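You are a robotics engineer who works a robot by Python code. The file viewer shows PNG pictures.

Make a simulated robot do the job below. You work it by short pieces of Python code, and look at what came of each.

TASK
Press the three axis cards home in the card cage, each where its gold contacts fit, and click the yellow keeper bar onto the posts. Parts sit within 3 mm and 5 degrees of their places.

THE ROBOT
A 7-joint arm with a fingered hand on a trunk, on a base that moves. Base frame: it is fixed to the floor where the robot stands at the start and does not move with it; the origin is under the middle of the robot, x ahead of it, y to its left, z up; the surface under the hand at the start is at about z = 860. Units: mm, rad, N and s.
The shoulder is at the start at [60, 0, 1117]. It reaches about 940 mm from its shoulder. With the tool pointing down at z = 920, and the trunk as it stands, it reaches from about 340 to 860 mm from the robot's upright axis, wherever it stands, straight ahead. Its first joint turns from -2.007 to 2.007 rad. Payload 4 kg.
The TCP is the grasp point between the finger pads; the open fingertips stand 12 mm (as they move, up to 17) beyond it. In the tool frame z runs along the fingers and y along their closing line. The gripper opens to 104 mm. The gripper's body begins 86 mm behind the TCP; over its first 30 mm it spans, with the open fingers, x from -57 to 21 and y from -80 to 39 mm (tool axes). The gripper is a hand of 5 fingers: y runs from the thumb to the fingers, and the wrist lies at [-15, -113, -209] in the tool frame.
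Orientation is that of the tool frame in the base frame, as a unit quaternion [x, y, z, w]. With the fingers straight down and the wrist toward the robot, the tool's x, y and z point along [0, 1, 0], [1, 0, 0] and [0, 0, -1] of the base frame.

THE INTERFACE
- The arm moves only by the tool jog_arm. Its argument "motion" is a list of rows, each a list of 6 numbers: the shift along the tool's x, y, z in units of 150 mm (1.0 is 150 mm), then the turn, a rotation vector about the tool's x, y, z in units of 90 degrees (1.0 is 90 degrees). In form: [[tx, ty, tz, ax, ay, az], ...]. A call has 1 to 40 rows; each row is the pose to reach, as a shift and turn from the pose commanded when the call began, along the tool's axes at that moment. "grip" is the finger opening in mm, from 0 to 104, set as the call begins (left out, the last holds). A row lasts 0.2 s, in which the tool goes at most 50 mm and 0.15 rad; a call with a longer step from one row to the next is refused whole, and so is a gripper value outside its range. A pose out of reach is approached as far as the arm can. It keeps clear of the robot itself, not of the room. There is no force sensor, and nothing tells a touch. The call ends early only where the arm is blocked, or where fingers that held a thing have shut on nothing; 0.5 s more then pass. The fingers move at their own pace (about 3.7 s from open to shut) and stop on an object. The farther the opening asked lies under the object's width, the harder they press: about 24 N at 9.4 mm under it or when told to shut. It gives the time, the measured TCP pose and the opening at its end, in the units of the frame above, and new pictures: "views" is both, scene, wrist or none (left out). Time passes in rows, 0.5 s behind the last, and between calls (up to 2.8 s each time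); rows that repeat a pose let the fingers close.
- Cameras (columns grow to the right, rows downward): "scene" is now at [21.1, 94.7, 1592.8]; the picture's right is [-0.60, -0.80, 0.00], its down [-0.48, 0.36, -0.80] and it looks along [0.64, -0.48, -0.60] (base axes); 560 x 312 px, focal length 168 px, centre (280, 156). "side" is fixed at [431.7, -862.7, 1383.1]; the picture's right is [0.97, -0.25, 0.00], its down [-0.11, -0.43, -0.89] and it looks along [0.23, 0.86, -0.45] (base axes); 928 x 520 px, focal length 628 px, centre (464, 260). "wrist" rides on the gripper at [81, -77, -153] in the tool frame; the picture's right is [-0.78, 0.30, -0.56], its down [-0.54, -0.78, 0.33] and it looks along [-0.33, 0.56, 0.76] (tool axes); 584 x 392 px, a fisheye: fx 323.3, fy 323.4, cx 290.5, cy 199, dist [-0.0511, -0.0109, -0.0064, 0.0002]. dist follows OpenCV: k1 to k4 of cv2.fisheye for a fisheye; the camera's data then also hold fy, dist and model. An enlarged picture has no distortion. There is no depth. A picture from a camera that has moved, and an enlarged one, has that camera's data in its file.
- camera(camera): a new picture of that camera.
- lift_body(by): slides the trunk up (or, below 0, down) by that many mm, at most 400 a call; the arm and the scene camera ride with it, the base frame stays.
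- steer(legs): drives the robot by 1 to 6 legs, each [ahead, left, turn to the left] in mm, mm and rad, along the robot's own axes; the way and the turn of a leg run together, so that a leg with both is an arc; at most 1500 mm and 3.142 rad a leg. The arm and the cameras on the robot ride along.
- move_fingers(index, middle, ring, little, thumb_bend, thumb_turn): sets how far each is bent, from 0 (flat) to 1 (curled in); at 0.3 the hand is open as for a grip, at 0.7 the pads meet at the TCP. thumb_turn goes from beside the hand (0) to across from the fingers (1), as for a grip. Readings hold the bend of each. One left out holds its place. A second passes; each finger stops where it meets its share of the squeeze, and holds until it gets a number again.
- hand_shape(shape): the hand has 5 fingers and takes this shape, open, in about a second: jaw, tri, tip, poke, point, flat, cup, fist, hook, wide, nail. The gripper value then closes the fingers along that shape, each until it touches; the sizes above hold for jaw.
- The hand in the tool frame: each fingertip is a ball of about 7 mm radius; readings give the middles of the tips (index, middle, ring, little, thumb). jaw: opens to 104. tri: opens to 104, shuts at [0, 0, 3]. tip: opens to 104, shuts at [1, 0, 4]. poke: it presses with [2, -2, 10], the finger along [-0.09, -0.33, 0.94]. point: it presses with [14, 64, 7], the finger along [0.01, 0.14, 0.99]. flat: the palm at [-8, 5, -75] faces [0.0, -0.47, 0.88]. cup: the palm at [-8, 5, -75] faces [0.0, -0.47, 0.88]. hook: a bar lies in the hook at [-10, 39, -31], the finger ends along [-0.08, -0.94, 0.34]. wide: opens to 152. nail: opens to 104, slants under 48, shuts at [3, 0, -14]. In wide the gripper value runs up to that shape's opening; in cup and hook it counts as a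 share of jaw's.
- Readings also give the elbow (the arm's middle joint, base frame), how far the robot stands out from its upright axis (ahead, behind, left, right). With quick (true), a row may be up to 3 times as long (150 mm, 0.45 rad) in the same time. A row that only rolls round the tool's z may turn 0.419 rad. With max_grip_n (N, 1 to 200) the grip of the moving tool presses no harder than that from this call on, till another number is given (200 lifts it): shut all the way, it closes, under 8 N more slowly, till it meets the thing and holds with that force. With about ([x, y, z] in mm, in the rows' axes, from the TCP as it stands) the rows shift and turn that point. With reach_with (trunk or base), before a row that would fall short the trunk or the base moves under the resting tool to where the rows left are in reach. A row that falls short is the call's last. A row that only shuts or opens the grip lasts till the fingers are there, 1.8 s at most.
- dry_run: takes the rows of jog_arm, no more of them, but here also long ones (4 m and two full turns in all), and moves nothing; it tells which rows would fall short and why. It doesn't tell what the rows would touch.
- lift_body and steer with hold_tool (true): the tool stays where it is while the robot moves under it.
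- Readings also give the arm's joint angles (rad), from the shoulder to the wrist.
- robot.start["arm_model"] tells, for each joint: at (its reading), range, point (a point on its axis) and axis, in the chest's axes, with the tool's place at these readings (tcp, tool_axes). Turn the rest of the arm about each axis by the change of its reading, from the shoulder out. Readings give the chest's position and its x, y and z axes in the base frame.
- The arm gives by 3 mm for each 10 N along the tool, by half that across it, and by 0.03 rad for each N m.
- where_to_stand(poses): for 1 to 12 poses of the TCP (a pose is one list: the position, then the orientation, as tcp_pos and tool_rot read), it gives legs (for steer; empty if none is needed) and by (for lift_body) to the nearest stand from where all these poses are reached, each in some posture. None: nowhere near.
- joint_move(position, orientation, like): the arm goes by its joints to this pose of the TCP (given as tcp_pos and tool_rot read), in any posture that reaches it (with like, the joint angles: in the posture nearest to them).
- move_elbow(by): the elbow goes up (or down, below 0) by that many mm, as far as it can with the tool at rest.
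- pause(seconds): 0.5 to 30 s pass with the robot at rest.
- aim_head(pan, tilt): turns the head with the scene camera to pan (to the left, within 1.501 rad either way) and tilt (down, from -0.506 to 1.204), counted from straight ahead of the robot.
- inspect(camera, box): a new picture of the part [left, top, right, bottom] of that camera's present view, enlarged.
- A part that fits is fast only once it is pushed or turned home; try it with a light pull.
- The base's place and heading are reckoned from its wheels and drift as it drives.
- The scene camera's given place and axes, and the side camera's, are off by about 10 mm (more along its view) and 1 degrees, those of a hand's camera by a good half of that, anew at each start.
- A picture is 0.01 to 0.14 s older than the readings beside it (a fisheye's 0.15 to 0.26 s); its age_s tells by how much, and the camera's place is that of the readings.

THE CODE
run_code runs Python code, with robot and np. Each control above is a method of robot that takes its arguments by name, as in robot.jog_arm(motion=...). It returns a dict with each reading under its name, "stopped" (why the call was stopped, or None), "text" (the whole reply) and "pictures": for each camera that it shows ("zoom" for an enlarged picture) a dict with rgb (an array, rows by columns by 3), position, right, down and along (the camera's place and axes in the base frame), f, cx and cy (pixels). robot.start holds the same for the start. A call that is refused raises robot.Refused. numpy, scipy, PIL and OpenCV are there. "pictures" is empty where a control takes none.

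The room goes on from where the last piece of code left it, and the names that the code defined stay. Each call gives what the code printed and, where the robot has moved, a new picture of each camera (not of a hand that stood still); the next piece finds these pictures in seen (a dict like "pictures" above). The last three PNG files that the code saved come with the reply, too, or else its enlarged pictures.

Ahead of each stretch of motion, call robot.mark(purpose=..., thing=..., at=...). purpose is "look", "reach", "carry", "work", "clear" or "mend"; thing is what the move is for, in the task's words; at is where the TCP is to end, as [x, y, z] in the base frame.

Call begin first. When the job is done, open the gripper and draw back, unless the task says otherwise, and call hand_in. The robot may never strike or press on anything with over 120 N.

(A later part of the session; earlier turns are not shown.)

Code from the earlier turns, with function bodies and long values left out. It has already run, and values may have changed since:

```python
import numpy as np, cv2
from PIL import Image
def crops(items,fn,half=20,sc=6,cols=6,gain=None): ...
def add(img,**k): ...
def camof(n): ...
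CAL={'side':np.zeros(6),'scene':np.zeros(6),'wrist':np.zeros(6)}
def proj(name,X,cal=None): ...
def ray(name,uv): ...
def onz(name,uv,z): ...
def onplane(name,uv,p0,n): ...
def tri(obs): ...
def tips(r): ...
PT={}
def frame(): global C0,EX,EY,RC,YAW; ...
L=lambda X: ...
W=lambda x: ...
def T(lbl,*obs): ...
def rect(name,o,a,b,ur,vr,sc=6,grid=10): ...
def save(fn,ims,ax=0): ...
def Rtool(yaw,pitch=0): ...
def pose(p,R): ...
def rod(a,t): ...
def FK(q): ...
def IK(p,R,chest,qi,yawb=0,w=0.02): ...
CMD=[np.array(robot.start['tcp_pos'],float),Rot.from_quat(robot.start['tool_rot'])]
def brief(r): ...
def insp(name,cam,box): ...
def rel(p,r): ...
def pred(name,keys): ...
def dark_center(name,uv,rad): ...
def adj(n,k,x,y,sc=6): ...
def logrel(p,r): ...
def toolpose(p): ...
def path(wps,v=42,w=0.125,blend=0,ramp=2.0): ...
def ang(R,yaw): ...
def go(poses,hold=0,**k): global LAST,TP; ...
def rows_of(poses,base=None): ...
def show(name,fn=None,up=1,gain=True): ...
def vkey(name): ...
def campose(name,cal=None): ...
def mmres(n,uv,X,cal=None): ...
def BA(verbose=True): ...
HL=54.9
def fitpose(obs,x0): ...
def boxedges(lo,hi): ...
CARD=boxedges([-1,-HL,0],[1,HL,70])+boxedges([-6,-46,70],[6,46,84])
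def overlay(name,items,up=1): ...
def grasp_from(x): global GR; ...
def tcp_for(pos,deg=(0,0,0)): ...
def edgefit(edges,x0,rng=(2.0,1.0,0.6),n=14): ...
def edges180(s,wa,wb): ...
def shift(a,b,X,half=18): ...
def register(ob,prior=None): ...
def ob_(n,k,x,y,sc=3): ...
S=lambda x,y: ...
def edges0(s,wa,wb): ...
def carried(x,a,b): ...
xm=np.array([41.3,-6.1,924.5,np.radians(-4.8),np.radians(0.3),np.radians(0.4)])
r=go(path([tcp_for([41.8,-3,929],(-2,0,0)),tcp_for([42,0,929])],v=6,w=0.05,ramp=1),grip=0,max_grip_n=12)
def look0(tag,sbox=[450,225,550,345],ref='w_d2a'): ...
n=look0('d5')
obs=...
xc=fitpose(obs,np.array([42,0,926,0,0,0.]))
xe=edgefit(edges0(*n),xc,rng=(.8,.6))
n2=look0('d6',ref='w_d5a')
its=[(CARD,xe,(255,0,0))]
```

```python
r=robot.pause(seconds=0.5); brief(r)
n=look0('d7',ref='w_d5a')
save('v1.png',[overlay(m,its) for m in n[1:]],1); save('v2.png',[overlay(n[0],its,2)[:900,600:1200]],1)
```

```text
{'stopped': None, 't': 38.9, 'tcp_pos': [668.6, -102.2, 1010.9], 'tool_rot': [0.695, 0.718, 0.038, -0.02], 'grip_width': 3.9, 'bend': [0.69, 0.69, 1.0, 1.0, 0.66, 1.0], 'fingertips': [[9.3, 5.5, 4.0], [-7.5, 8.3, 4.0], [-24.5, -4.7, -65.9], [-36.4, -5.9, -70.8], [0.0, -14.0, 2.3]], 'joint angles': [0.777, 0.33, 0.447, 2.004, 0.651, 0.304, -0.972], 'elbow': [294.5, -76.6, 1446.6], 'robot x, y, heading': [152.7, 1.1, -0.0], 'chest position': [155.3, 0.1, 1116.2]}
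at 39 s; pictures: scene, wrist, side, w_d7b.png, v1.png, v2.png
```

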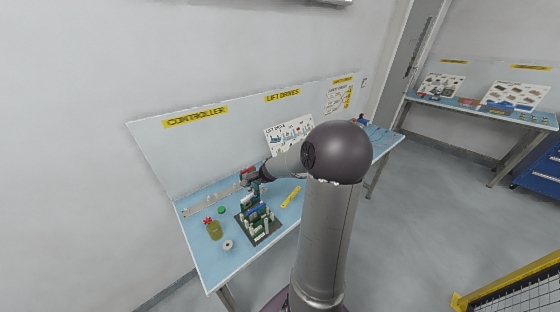

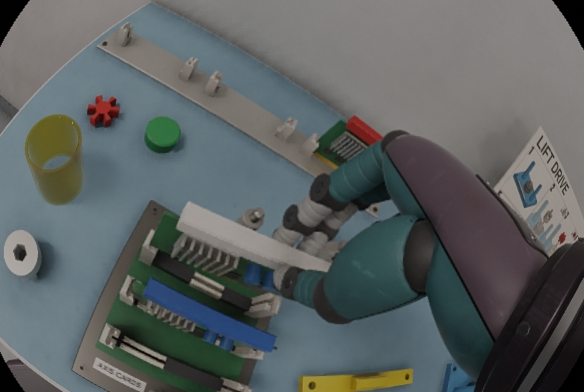

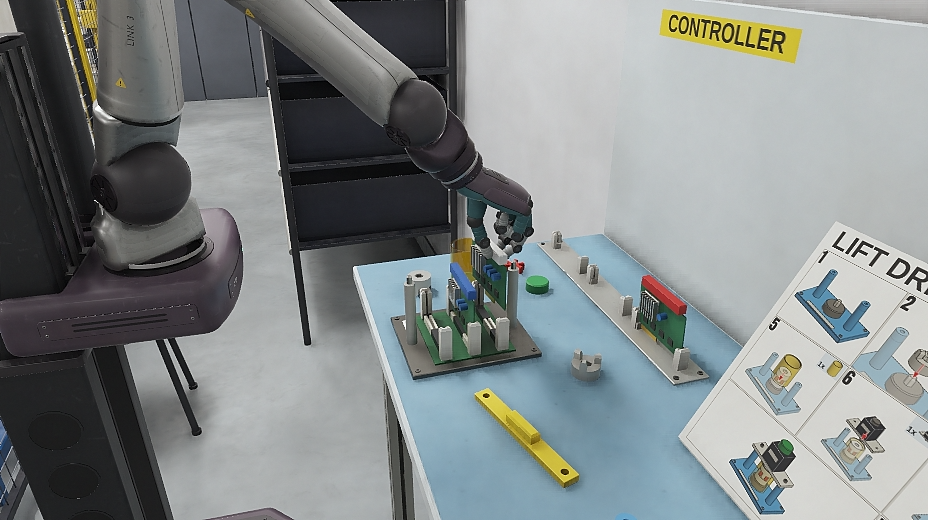

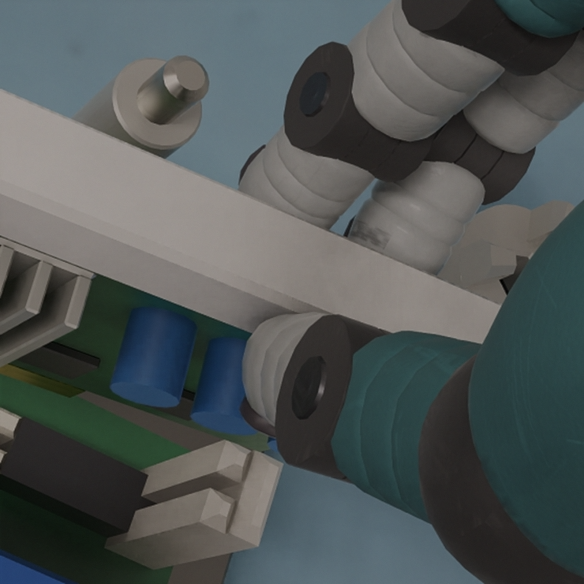

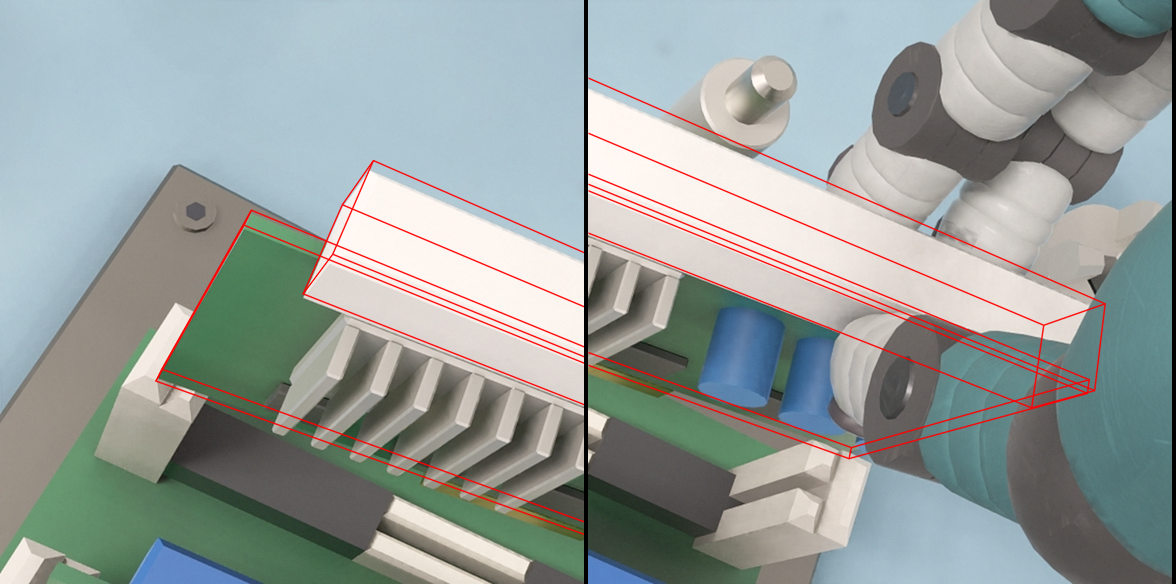

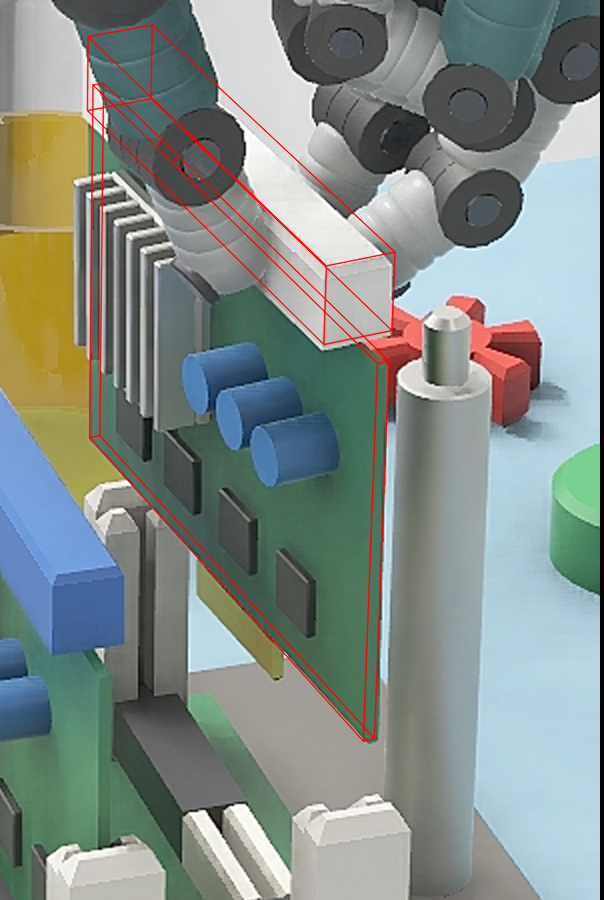

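```python
def edges0(s,wa,wb):
    return [(wa,[-1,52,0],[-1,35,0]),(wa,[1,HL,4],[1,HL,68]),(wa,[1,54,70],[1,48,70]),(wa,[5,43,83.7],[5,25,83.7]),(wb,[5,10,83.7],[5,-5,83.7]),(wb,[-1,-30,0],[-1,-53,0]),(wb,[-1,-HL,1],[-1,-HL,7]),
     (s,[1,-HL,3],[1,-HL,67]),(s,[-1,-52,0],[-1,-25,0]),(s,[-1,15,0],[-1,52,0]),(s,[5.8,-45.7,71],[5.8,-45.7,82]),(s,[-1,HL,1],[-1,HL,10]),(s,[-5,-45.7,70],[5,-45.7,70]),(wa,[-5.8,44,70],[-5.8,38,70])]
xe=edgefit(edges0(*n),xc,rng=(1,.8,.6))
grasp_from(xe)
r=go(path([tcp_for([42,0,926])],v=6,w=0.05,ramp=1.5))
n0=n; n=look0('d8',ref='w_d5a')
xp=carried(xe,n0[1],n[1]); print('pred',xp[:3].round(2),np.degrees(xp[3:]).round(2))
x2=edgefit(edges0(*n),xp,rng=(1.2,.8,.6))
print(proj(n[1],PT['B']),proj(n[2],PT['Pf']))
its=[(CARD,x2,(255,0,0))]
save('v1.png',[overlay(m,its) for m in n[1:]],1); save('v2.png',[overlay(n[0],its,2)[:900,600:1200]],1)
```

```text
edges: pos [ 40.79   3.41 931.12] deg [ 1.95 -0.77  6.61] n 178 / 196 med 0.2
   [(10, 0.24), (14, -0.13), (9, 0.55), (14, 0.14), (14, 0.17), (13, 0.38), (8, -0.04), (12, 0.29), (14, -0.02), (14, 0.3), (14, 0.31), (14, 0.08), (14, -0.14), (14, -0.35)]
rows 4 t 40.1 cmd [  44.28  -22.31 1007.83] cam [  44.33  -20.34 1005.38] read [  45.2  -19.3 1005.9] rot err [0.04 0.08 0.04] grip 3.9
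  tips [[9.3, 5.5, 4.0], [-7.5, 8.3, 4.0], [-24.5, -4.7, -65.9], [-36.4, -5.9, -70.8], [0.3, -13.8, 2.7]] q [0.585, 0.298, 0.279, 2.032, 0.546, 0.223, -0.744] chest [155.3, 0.3, 1116.2]
pred [ 40.29   0.26 924.22] [-0.08  0.09  0.  ]
edges: pos [ 40.94  -0.73 924.18] deg [-1.09 -0.06  0.15] n 165 / 196 med 0.17
   [(9, 0.03), (11, 0.13), (14, 0.01), (14, 0.17), (14, -0.13), (11, -0.53), (6, -0.08), (14, 0.13), (14, -0.54), (5, 0.21), (14, -0.28), (12, -0.05), (13, 0.03), (14, -0.31)]
[136.08052397 197.95668167] [179.84580758  44.47395054]
at 40 s; pictures: scene, wrist, side, w_d8b.png, v1.png, v2.png
```

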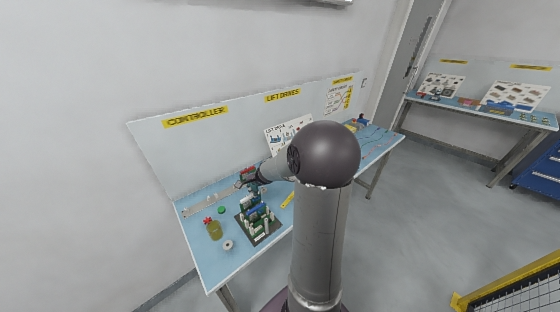

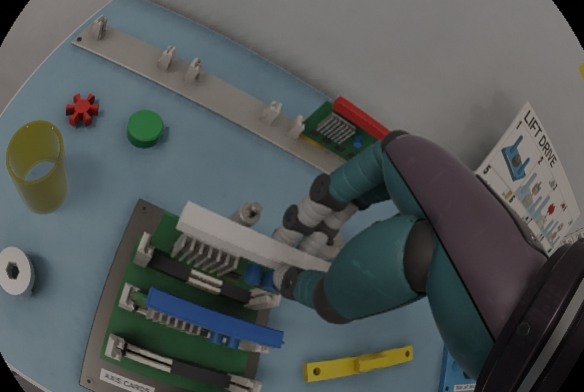

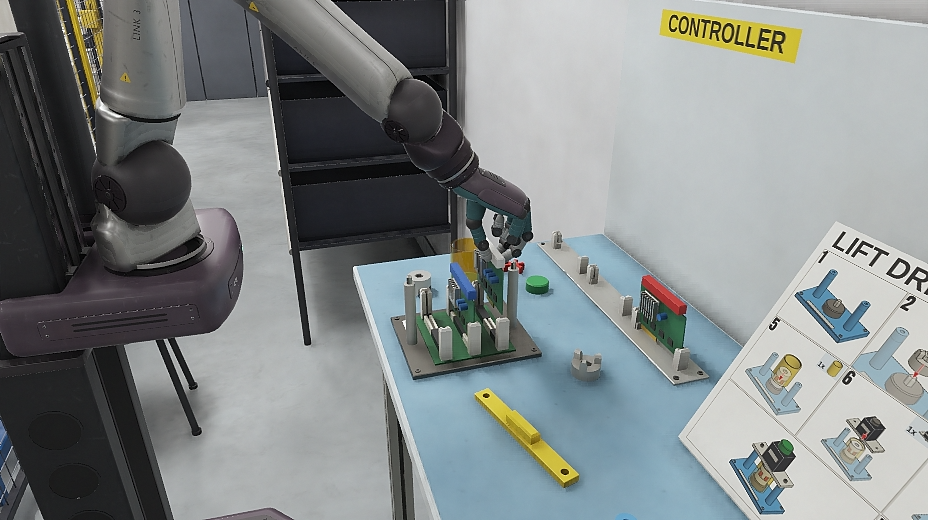

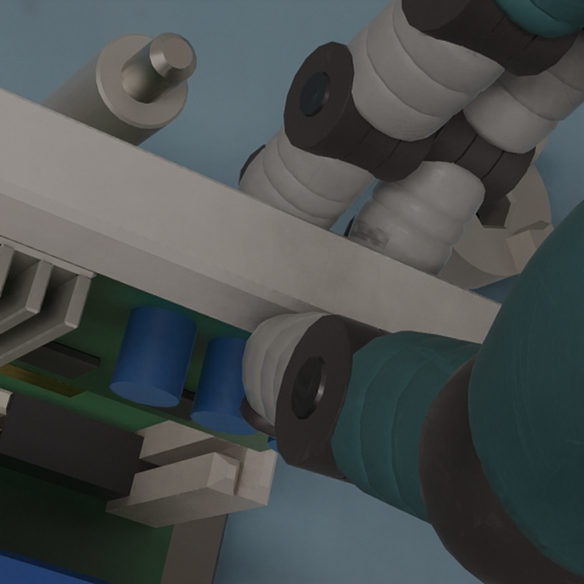

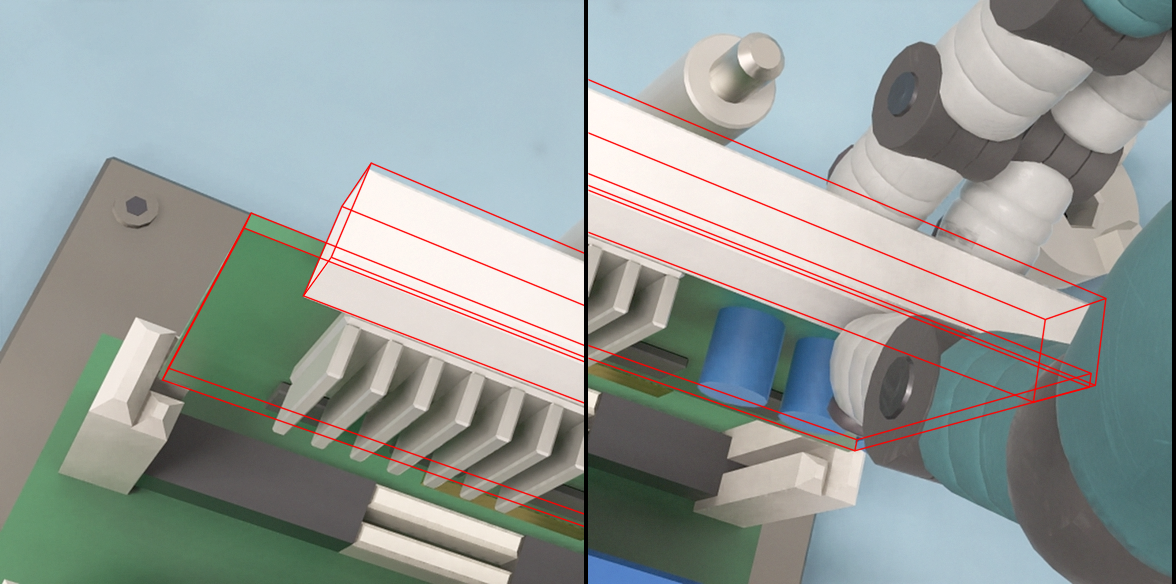

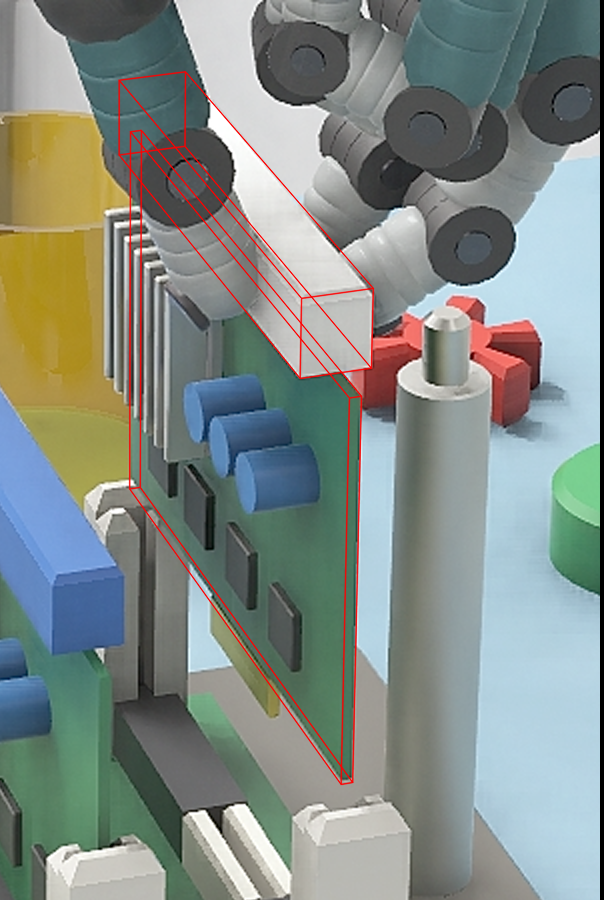

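```python
register([('w_d8a',(136.3,205.5),'B'),('w_d8b',(177,54),'Pf')],CAL[vkey('w_d5a')])
xp=carried(xe,n0[1],n[1]); print('pred',xp[:3].round(2),np.degrees(xp[3:]).round(2))
x2=edgefit(edges0(*n),xp,rng=(1.2,.8,.6))
xm=(x2+xp)/2
assert np.abs(xm[:2]-[42,0]).max()<2 and np.abs(np.degrees(xm[3:])).max()<1
xm[3:]*=.5; grasp_from(xm)
robot.mark(purpose='work',thing='white axis card',at=tcp_for([42,0,881])[0].tolist())
r=go(path([tcp_for([42,0,923]),tcp_for([42,0,912]),tcp_for([42,0,889])],v=[2,6,9]))
off=TP[0][2]-CMD[0][2]; print('z give',off)
if off<1:
    r=go(path([tcp_for([42,0,874.5])],v=4,ramp=1),grip=0,max_grip_n=20)
insp('s_e1','side',[420,250,520,365]); insp('w_e1','wrist',[120,150,340,370])
its=[(CARD,np.array([42,0,881.5,0,0,0]),(255,0,0)),(CARD,np.array([0,0,881.5,0,0,0]),(255,0,0))]
save('v2.png',[overlay('s_e1',its,2)[:1000,700:1400],show('s_e1',up=2)[:1000,700:1400]],1); show('w_e1','w_e1.png');
```

```text
view [ 1.02 -1.52  0.03] [-0.05 -0.2   0.01] [-0.02  0.    0.03 -0.02]
pred [ 41.2    0.75 925.59] [-0.02  0.06  0.07]
edges: pos [ 41.43   0.89 925.2 ] deg [ 0.14 -0.06  0.09] n 190 / 196 med 0.18
   [(10, 0.22), (14, -0.09), (14, -0.0), (14, 0.29), (14, 0.31), (13, 0.3), (13, 0.01), (14, 0.2), (14, -0.05), (14, 0.25), (14, 0.13), (14, 0.06), (14, -0.1), (14, -0.22)]
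rows 8 t 42.1 cmd [ 44.95 -23.09 971.44] cam [ 44.24 -21.73 970.68] read [ 43.6 -22.1 969.9] rot err [0.09 0.1  0.21] grip 4.0
  tips [[9.3, 5.5, 4.0], [-7.5, 8.3, 4.0], [-24.5, -4.7, -65.9], [-36.4, -5.9, -70.8], [0.3, -13.8, 2.7]] q [0.688, 0.398, 0.396, 2.056, 0.592, 0.11, -0.84] chest [155.4, 0.1, 1116.3]
z give -0.7647350202471443
rows 5 t 43.6 cmd [ 44.95 -23.09 956.94] cam [ 46.16 -23.62 961.64] read [ 46.6 -21.  961.8] rot err [-0.17 -0.21 -0.07] grip 2.9
  tips [[11.1, 4.6, 4.0], [-8.9, 8.0, 2.7], [-24.5, -4.7, -65.9], [-36.4, -5.9, -70.8], [1.3, -14.0, 3.8]] q [0.705, 0.431, 0.421, 2.056, 0.592, 0.068, -0.852] chest [154.2, 0.8, 1117.8]
at 44 s; pictures: scene, wrist, side, s_e1.png, v2.png, w_e1.png
```

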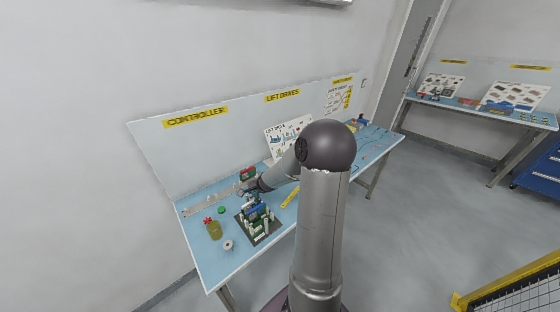

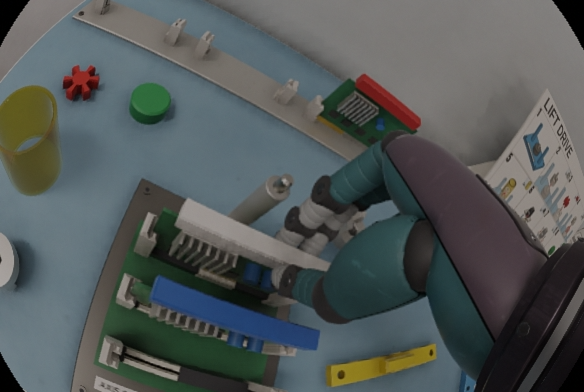

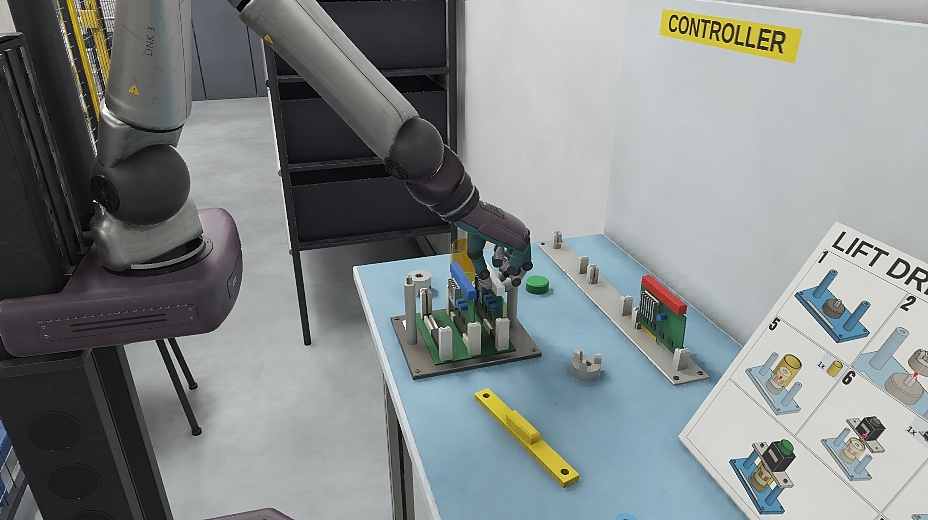

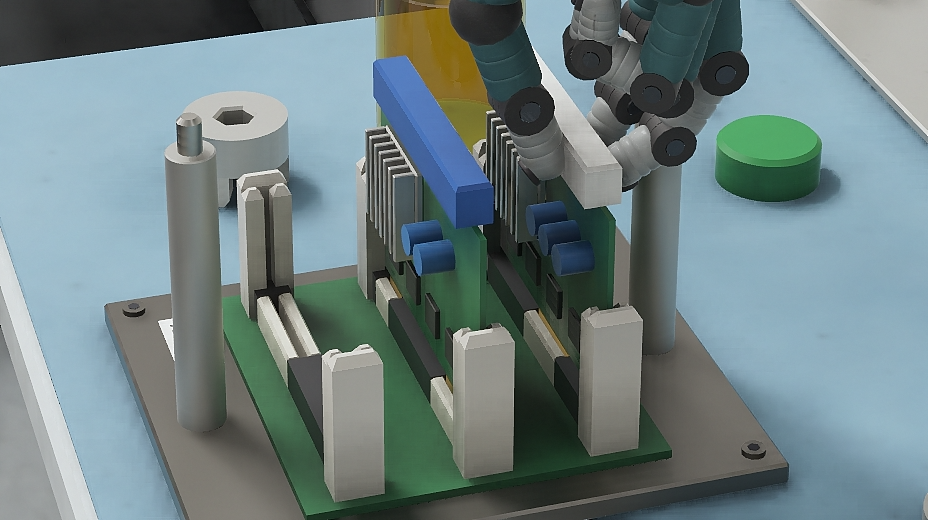

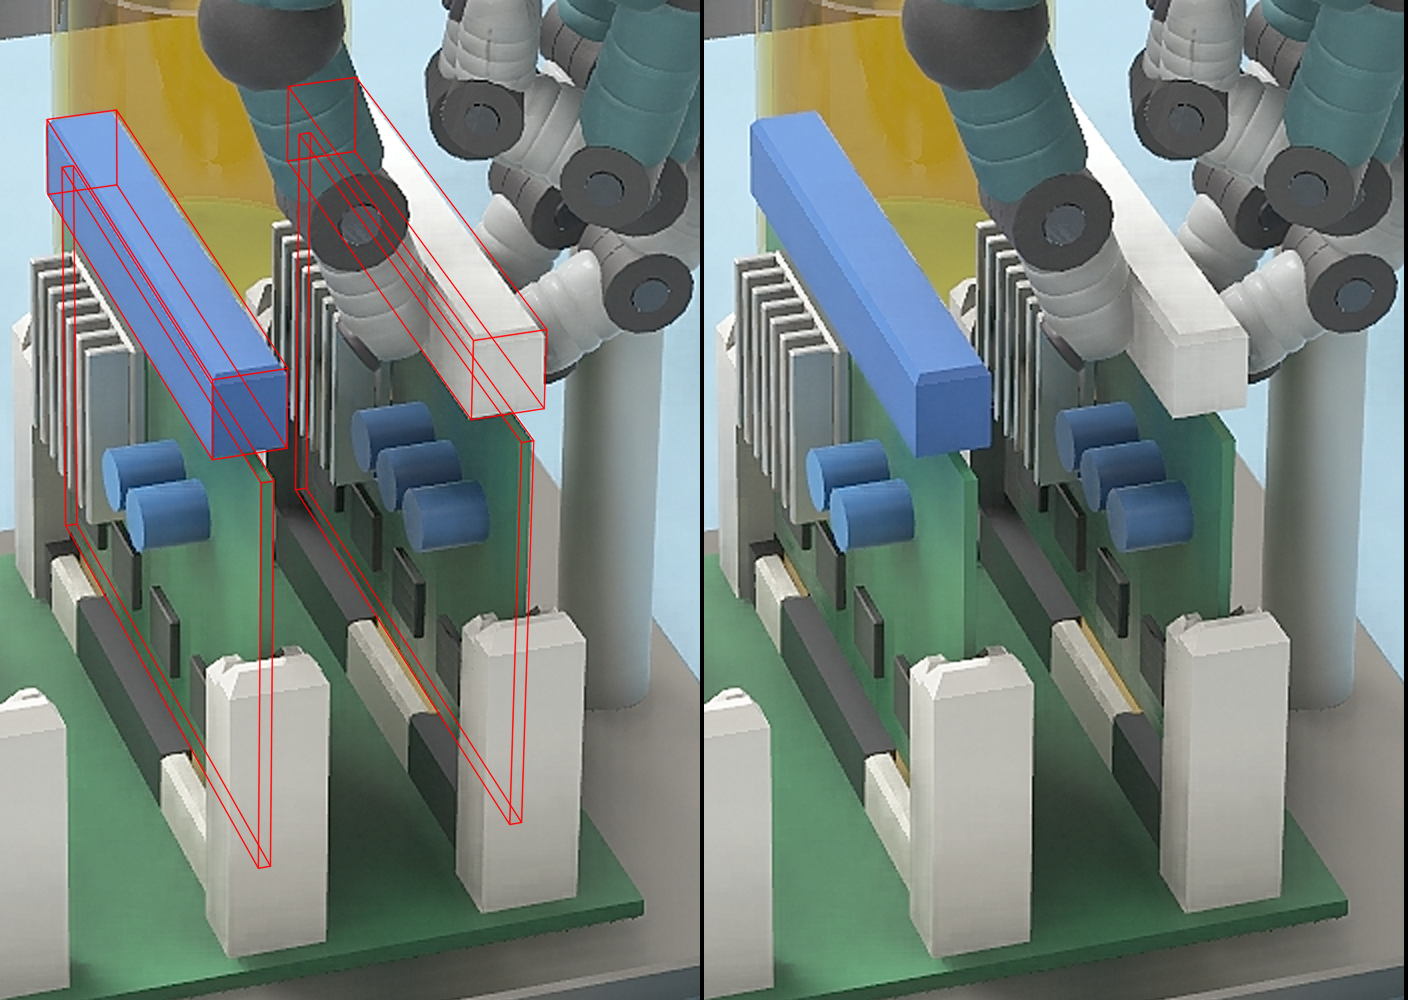

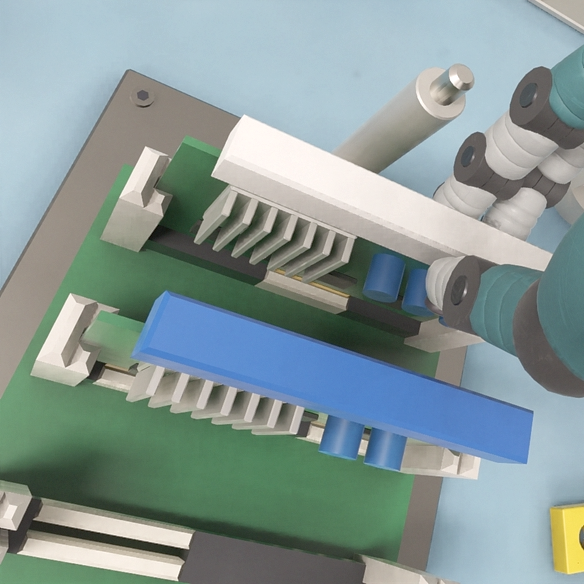

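```python
r=go(path([tcp_for([42,0,885])],v=5,ramp=1))
insp('s_e2','side',[420,250,520,365]); print(shift('s_e1','s_e2',[42,-46,955],16),shift('s_e1','s_e2',[34,-20,929]))
save('v2.png',[show(m,up=2)[:1000,700:1400] for m in('s_e1','s_e2')],1)
```

```text
rows 4 t 44.5 cmd [ 44.95 -23.09 967.44] cam [ 45.97 -23.49 963.08] read [ 46.  -24.1 962.7] rot err [-0.12  0.01 -0.28] grip 2.6
  tips [[11.7, 5.3, 3.5], [-8.2, 8.2, 3.5], [-24.5, -4.7, -65.9], [-36.4, -5.9, -70.8], [1.8, -14.9, 2.5]] q [0.686, 0.417, 0.4, 2.056, 0.59, 0.082, -0.84] chest [155.9, -0.2, 1116.7]
{'right': np.float64(-0.09), 'up': np.float64(0.09), 'q': 0.99} {'right': np.float64(0.0), 'up': np.float64(-0.0), 'q': 0.96}
at 44 s; pictures: scene, wrist, side, s_e2.png, v2.png
```

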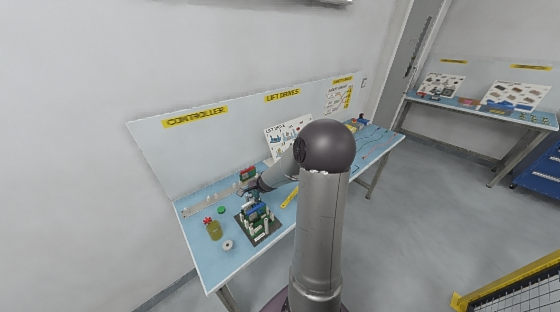

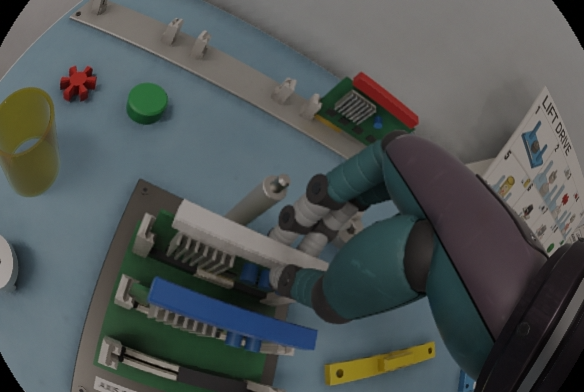

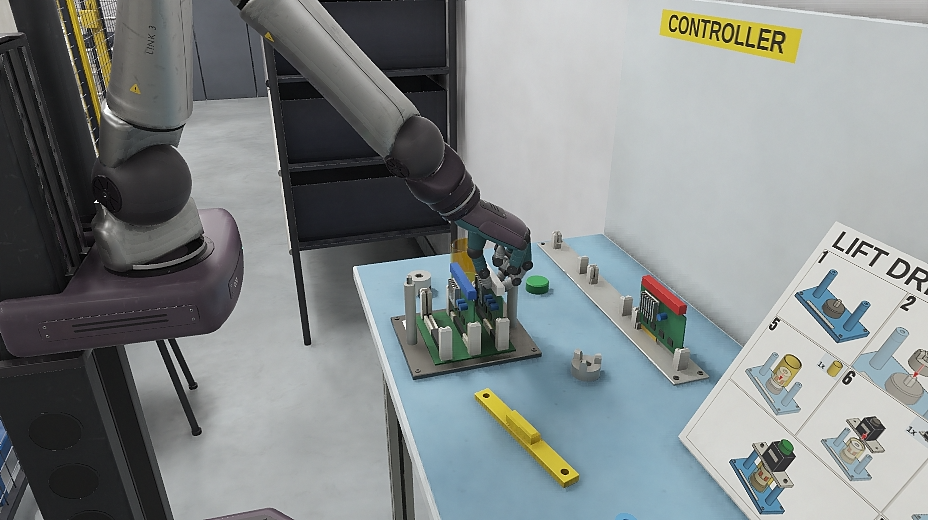

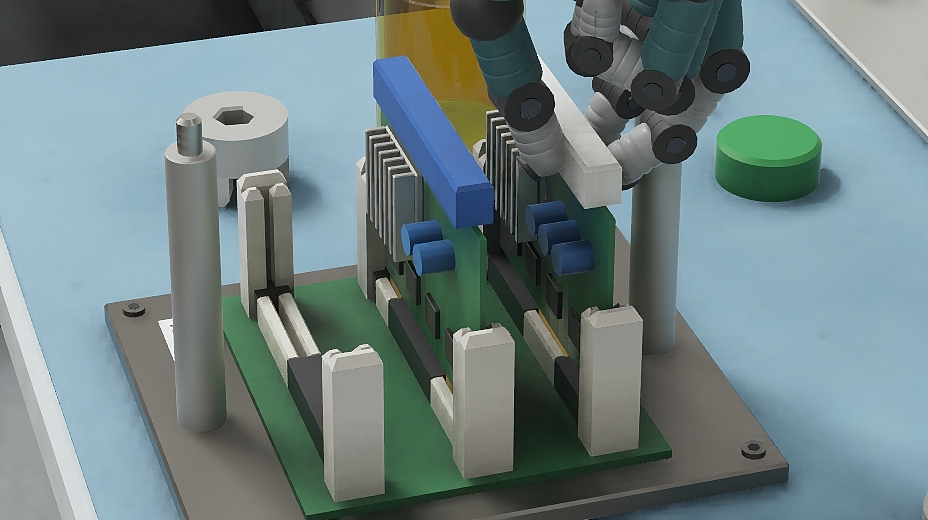

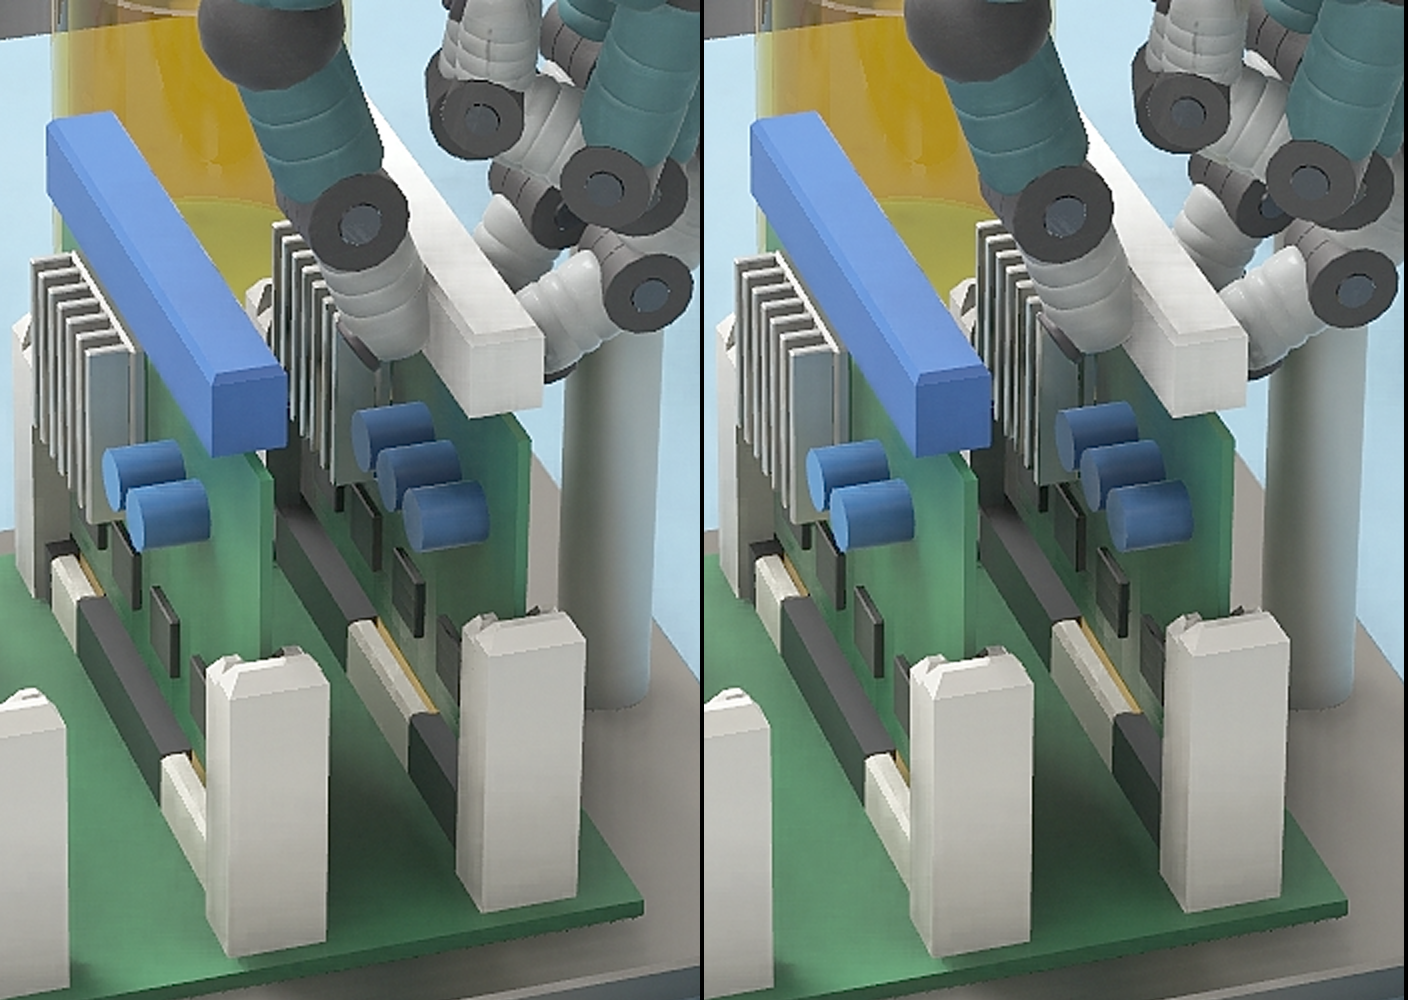

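```python
obs=[('s_red',(522,206),[-5.8,-45.7,70]),('s_red',(556,198),[5.8,-45.7,70]),('s_red',(557,216),[1,-HL,70]),('s_red',(364,74),[-5.8,45.7,70])]
print([L(onplane(a,uv,W([0,-110+m[1],0]),EY)).round(1)-m for a,uv,m in obs])
p,R=CMD; p1=p+RC@[-3,0,-2]
robot.mark(purpose='clear',thing='white axis card',at=(p1+[0,0,45]).tolist())
r=go([(p+[0,0,-2],R),(p+RC@[-.5,0,-2],R),(p+RC@[-1.7,0,-2],R),(p1,R)],grip=26,max_grip_n=12)
ps=path([(p1+[0,0,42],R),(W([75,-40,1035]),R),(W([225,-90,1035]),Rtool(YAW)),(W([261,-96,1000]),Rtool(YAW)),(W([261,-96,957]),Rtool(YAW))],v=[22,36,42,30,16])
dr=robot.dry_run(motion=rows_of(ps)); print(len(ps),dr['text'])
if 'every row is in reach' in dr['text'] and r['grip_width']>20:
    robot.mark(purpose='reach',thing='red axis card',at=ps[-1][0].tolist())
    r=go(ps,grip=30)
    insp('s_e3','side',[420,250,520,365]); print(shift('s_e1','s_e3',[42,-46,955],16))
    insp('s_r1','side',[600,235,720,355]); insp('w_r1','wrist',[130,140,360,330])
```

```text
[array([ 262.1, -110. ,  874.8]), array([ 262.6, -110. ,  875.5]), array([ 261.5, -110. ,  875.5]), array([ 262.1, -110. ,  873.7])]
rows 4 t 45.8 cmd [ 41.95 -23.09 965.44] cam [ 42.94 -21.74 963.68] read [ 42.1 -21.2 962.4] rot err [-0.   -0.09 -0.16] grip 27.9
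  tips [[8.3, 20.0, 4.5], [-7.9, 19.5, 4.2], [-25.8, -5.9, -57.4], [-36.9, -8.1, -62.9], [0.0, -22.4, 2.6]] q [0.709, 0.415, 0.424, 2.066, 0.593, 0.075, -0.846] chest [155.4, 0.5, 1116.5]
14 every row is in reach
fingertips at the last pose, as now bent (base frame): [[908.0, -157.0, 952.0], [909.0, -174.0, 952.0], [883.0, -192.0, 1014.0], [882.0, -204.0, 1019.0], [866.0, -168.0, 953.0]]
rows 14 t 49.3 cmd [261. -96. 957.] cam [261.87 -91.8  956.83] read [260.1 -90.6 957.3] rot err [ 0.06 -0.16 -0.06] grip 30.4
  tips [[8.7, 21.6, 3.9], [-8.1, 21.8, 3.7], [-25.2, -6.7, -55.6], [-35.8, -8.6, -62.5], [0.0, -22.4, 2.6]] q [0.365, 0.923, 0.086, 1.129, 0.333, 0.504, -0.625] chest [155.5, 1.1, 1116.9]
{'right': np.float64(0.0), 'up': np.float64(-0.0), 'q': 0.99}
at 49 s; pictures: scene, wrist, side, s_e3.png, s_r1.png, w_r1.png
```

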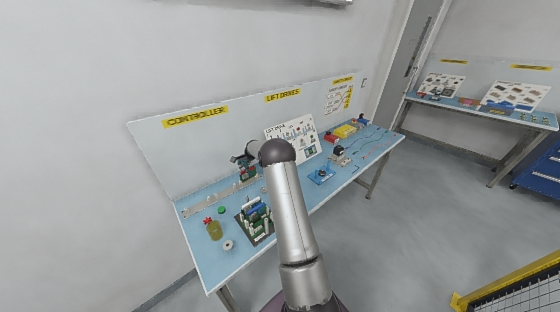

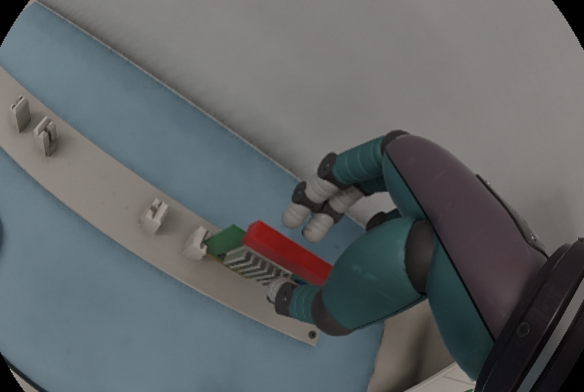

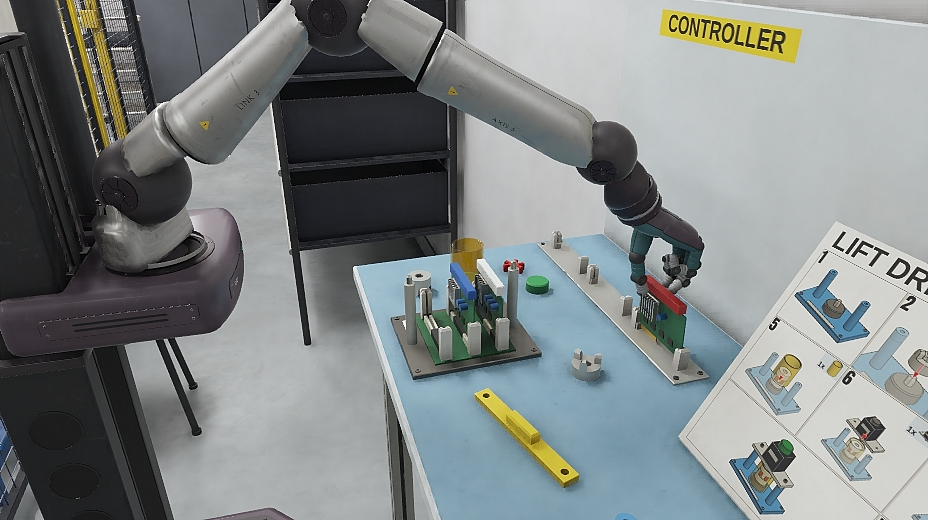

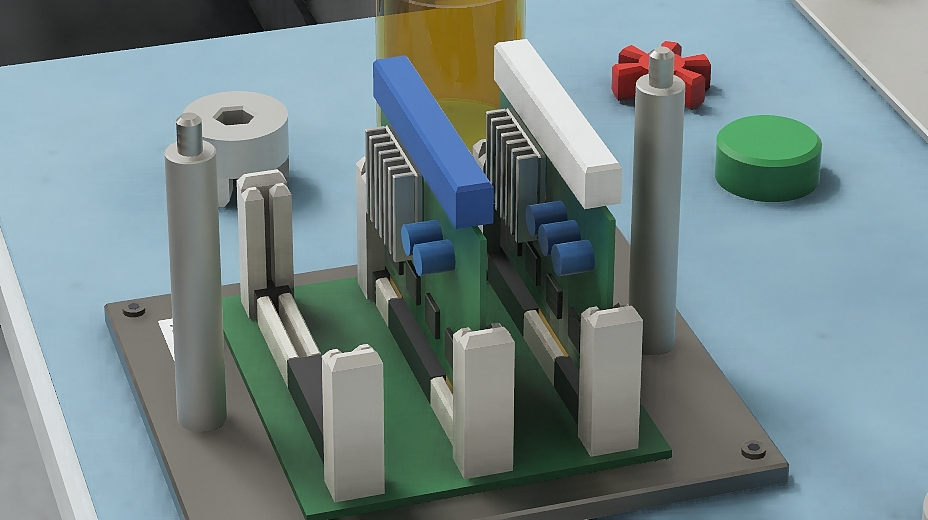

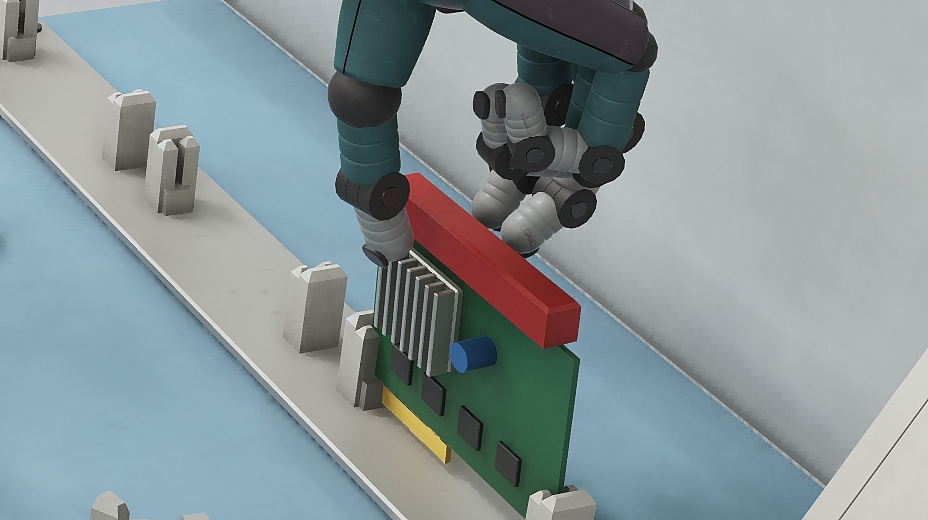

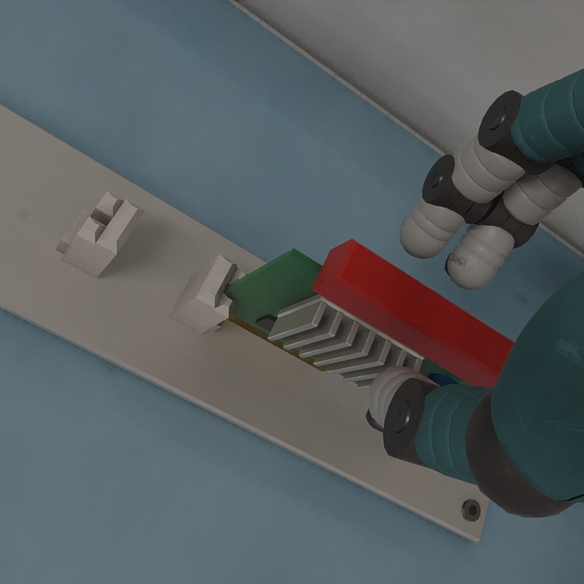

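```python
CMD[0]=CMD[0]+RC@np.array([0,3,-0.5])
g=(W([261,-96.5,957]),Rtool(YAW))
r=go([g]*6,grip=0,max_grip_n=12)
insp('s_r2','side',[600,235,720,355])
if 2<r['grip_width']<11:
    ps=path([(g[0]+RC@[2,0,8],g[1]),(g[0]+RC@[3,0,38],g[1]),(g[0]+RC@[3,0,75],g[1]),(W([200,-75,1094]),g[1]),(W([-42,14,1094]),g[1]),(W([-42,14,1060]),g[1]),(W([-42,14,1022]),g[1])],v=[10,16,30,40,40,20,20])
    dr=robot.dry_run(motion=rows_of(ps)); print(len(ps),dr['text']); print(np.array([L(p) for p,_ in ps]).round()[-8:])
    if 'every row is in reach' in dr['text']:
        robot.mark(purpose='carry',thing='red axis card',at=W([-42,14,970]).tolist())
        r=go(ps)
        SB=[385,230,485,350]
        def look1(tag,ref):
            n=('s_'+tag,'w_'+tag+'a','w_'+tag+'b')
            insp(n[0],'side',SB); insp(n[1],'wrist',[185,195,295,305]); insp(n[2],'wrist',[85,110,345,385])
            CAL.setdefault(vkey(n[1]),CAL[vkey(ref)].copy()); return n
        n=look1('r3','w_d1a')
        it=pred(n[2],['A','B','C','D','Pn','Pf']); d={(a,k):uv for a,uv,k in it}
        crops(it,'c1.png',half=20,sc=5,cols=6)
        save('v1.png',[show(m) for m in n[1:]],1); save('v2.png',[show(n[0],up=2)[:950,600:1200]])
```

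```text
rows 6 t 51.1 cmd [261.  -96.5 957. ] cam [262.25 -97.75 956.28] read [262.6 -97.4 956.5] rot err [-0.07 -0.13 -0.04] grip 6.3
  tips [[8.8, 10.6, 4.3], [-8.7, 11.4, 4.0], [-24.7, -7.2, -60.2], [-35.8, -7.6, -66.4], [-0.6, -11.0, 2.5]] q [0.375, 0.929, 0.089, 1.121, 0.335, 0.51, -0.635] chest [155.6, 1.0, 1116.8]
19 every row is in reach
fingertips at the last pose, as now bent (base frame): [[591.0, -65.0, 1017.0], [591.0, -82.0, 1017.0], [574.0, -99.0, 1081.0], [574.0, -110.0, 1087.0], [569.0, -75.0, 1018.0]]
[[  38.  -16. 1094.]
 [   3.   -2. 1094.]
 [ -28.    9. 1091.]
 [ -41.   14. 1079.]
 [ -42.   14. 1060.]
 [ -42.   14. 1041.]
 [ -42.   14. 1027.]
 [ -42.   14. 1022.]]
rows 19 t 55.4 cmd [ -42.   14. 1022.] cam [ -42.86   11.73 1020.94] read [ -42.7   11.9 1020.2] rot err [0.03 0.06 0.07] grip 6.7
  tips [[8.8, 10.6, 4.3], [-9.9, 10.1, 3.4], [-25.0, -3.9, -66.0], [-37.7, -4.7, -71.4], [0.5, -11.4, 3.3]] q [0.456, 0.035, 0.094, 2.279, 0.838, 0.325, -1.145] chest [154.0, -0.0, 1116.9]
at 55 s; pictures: scene, wrist, side, c1.png, v1.png, v2.png
```

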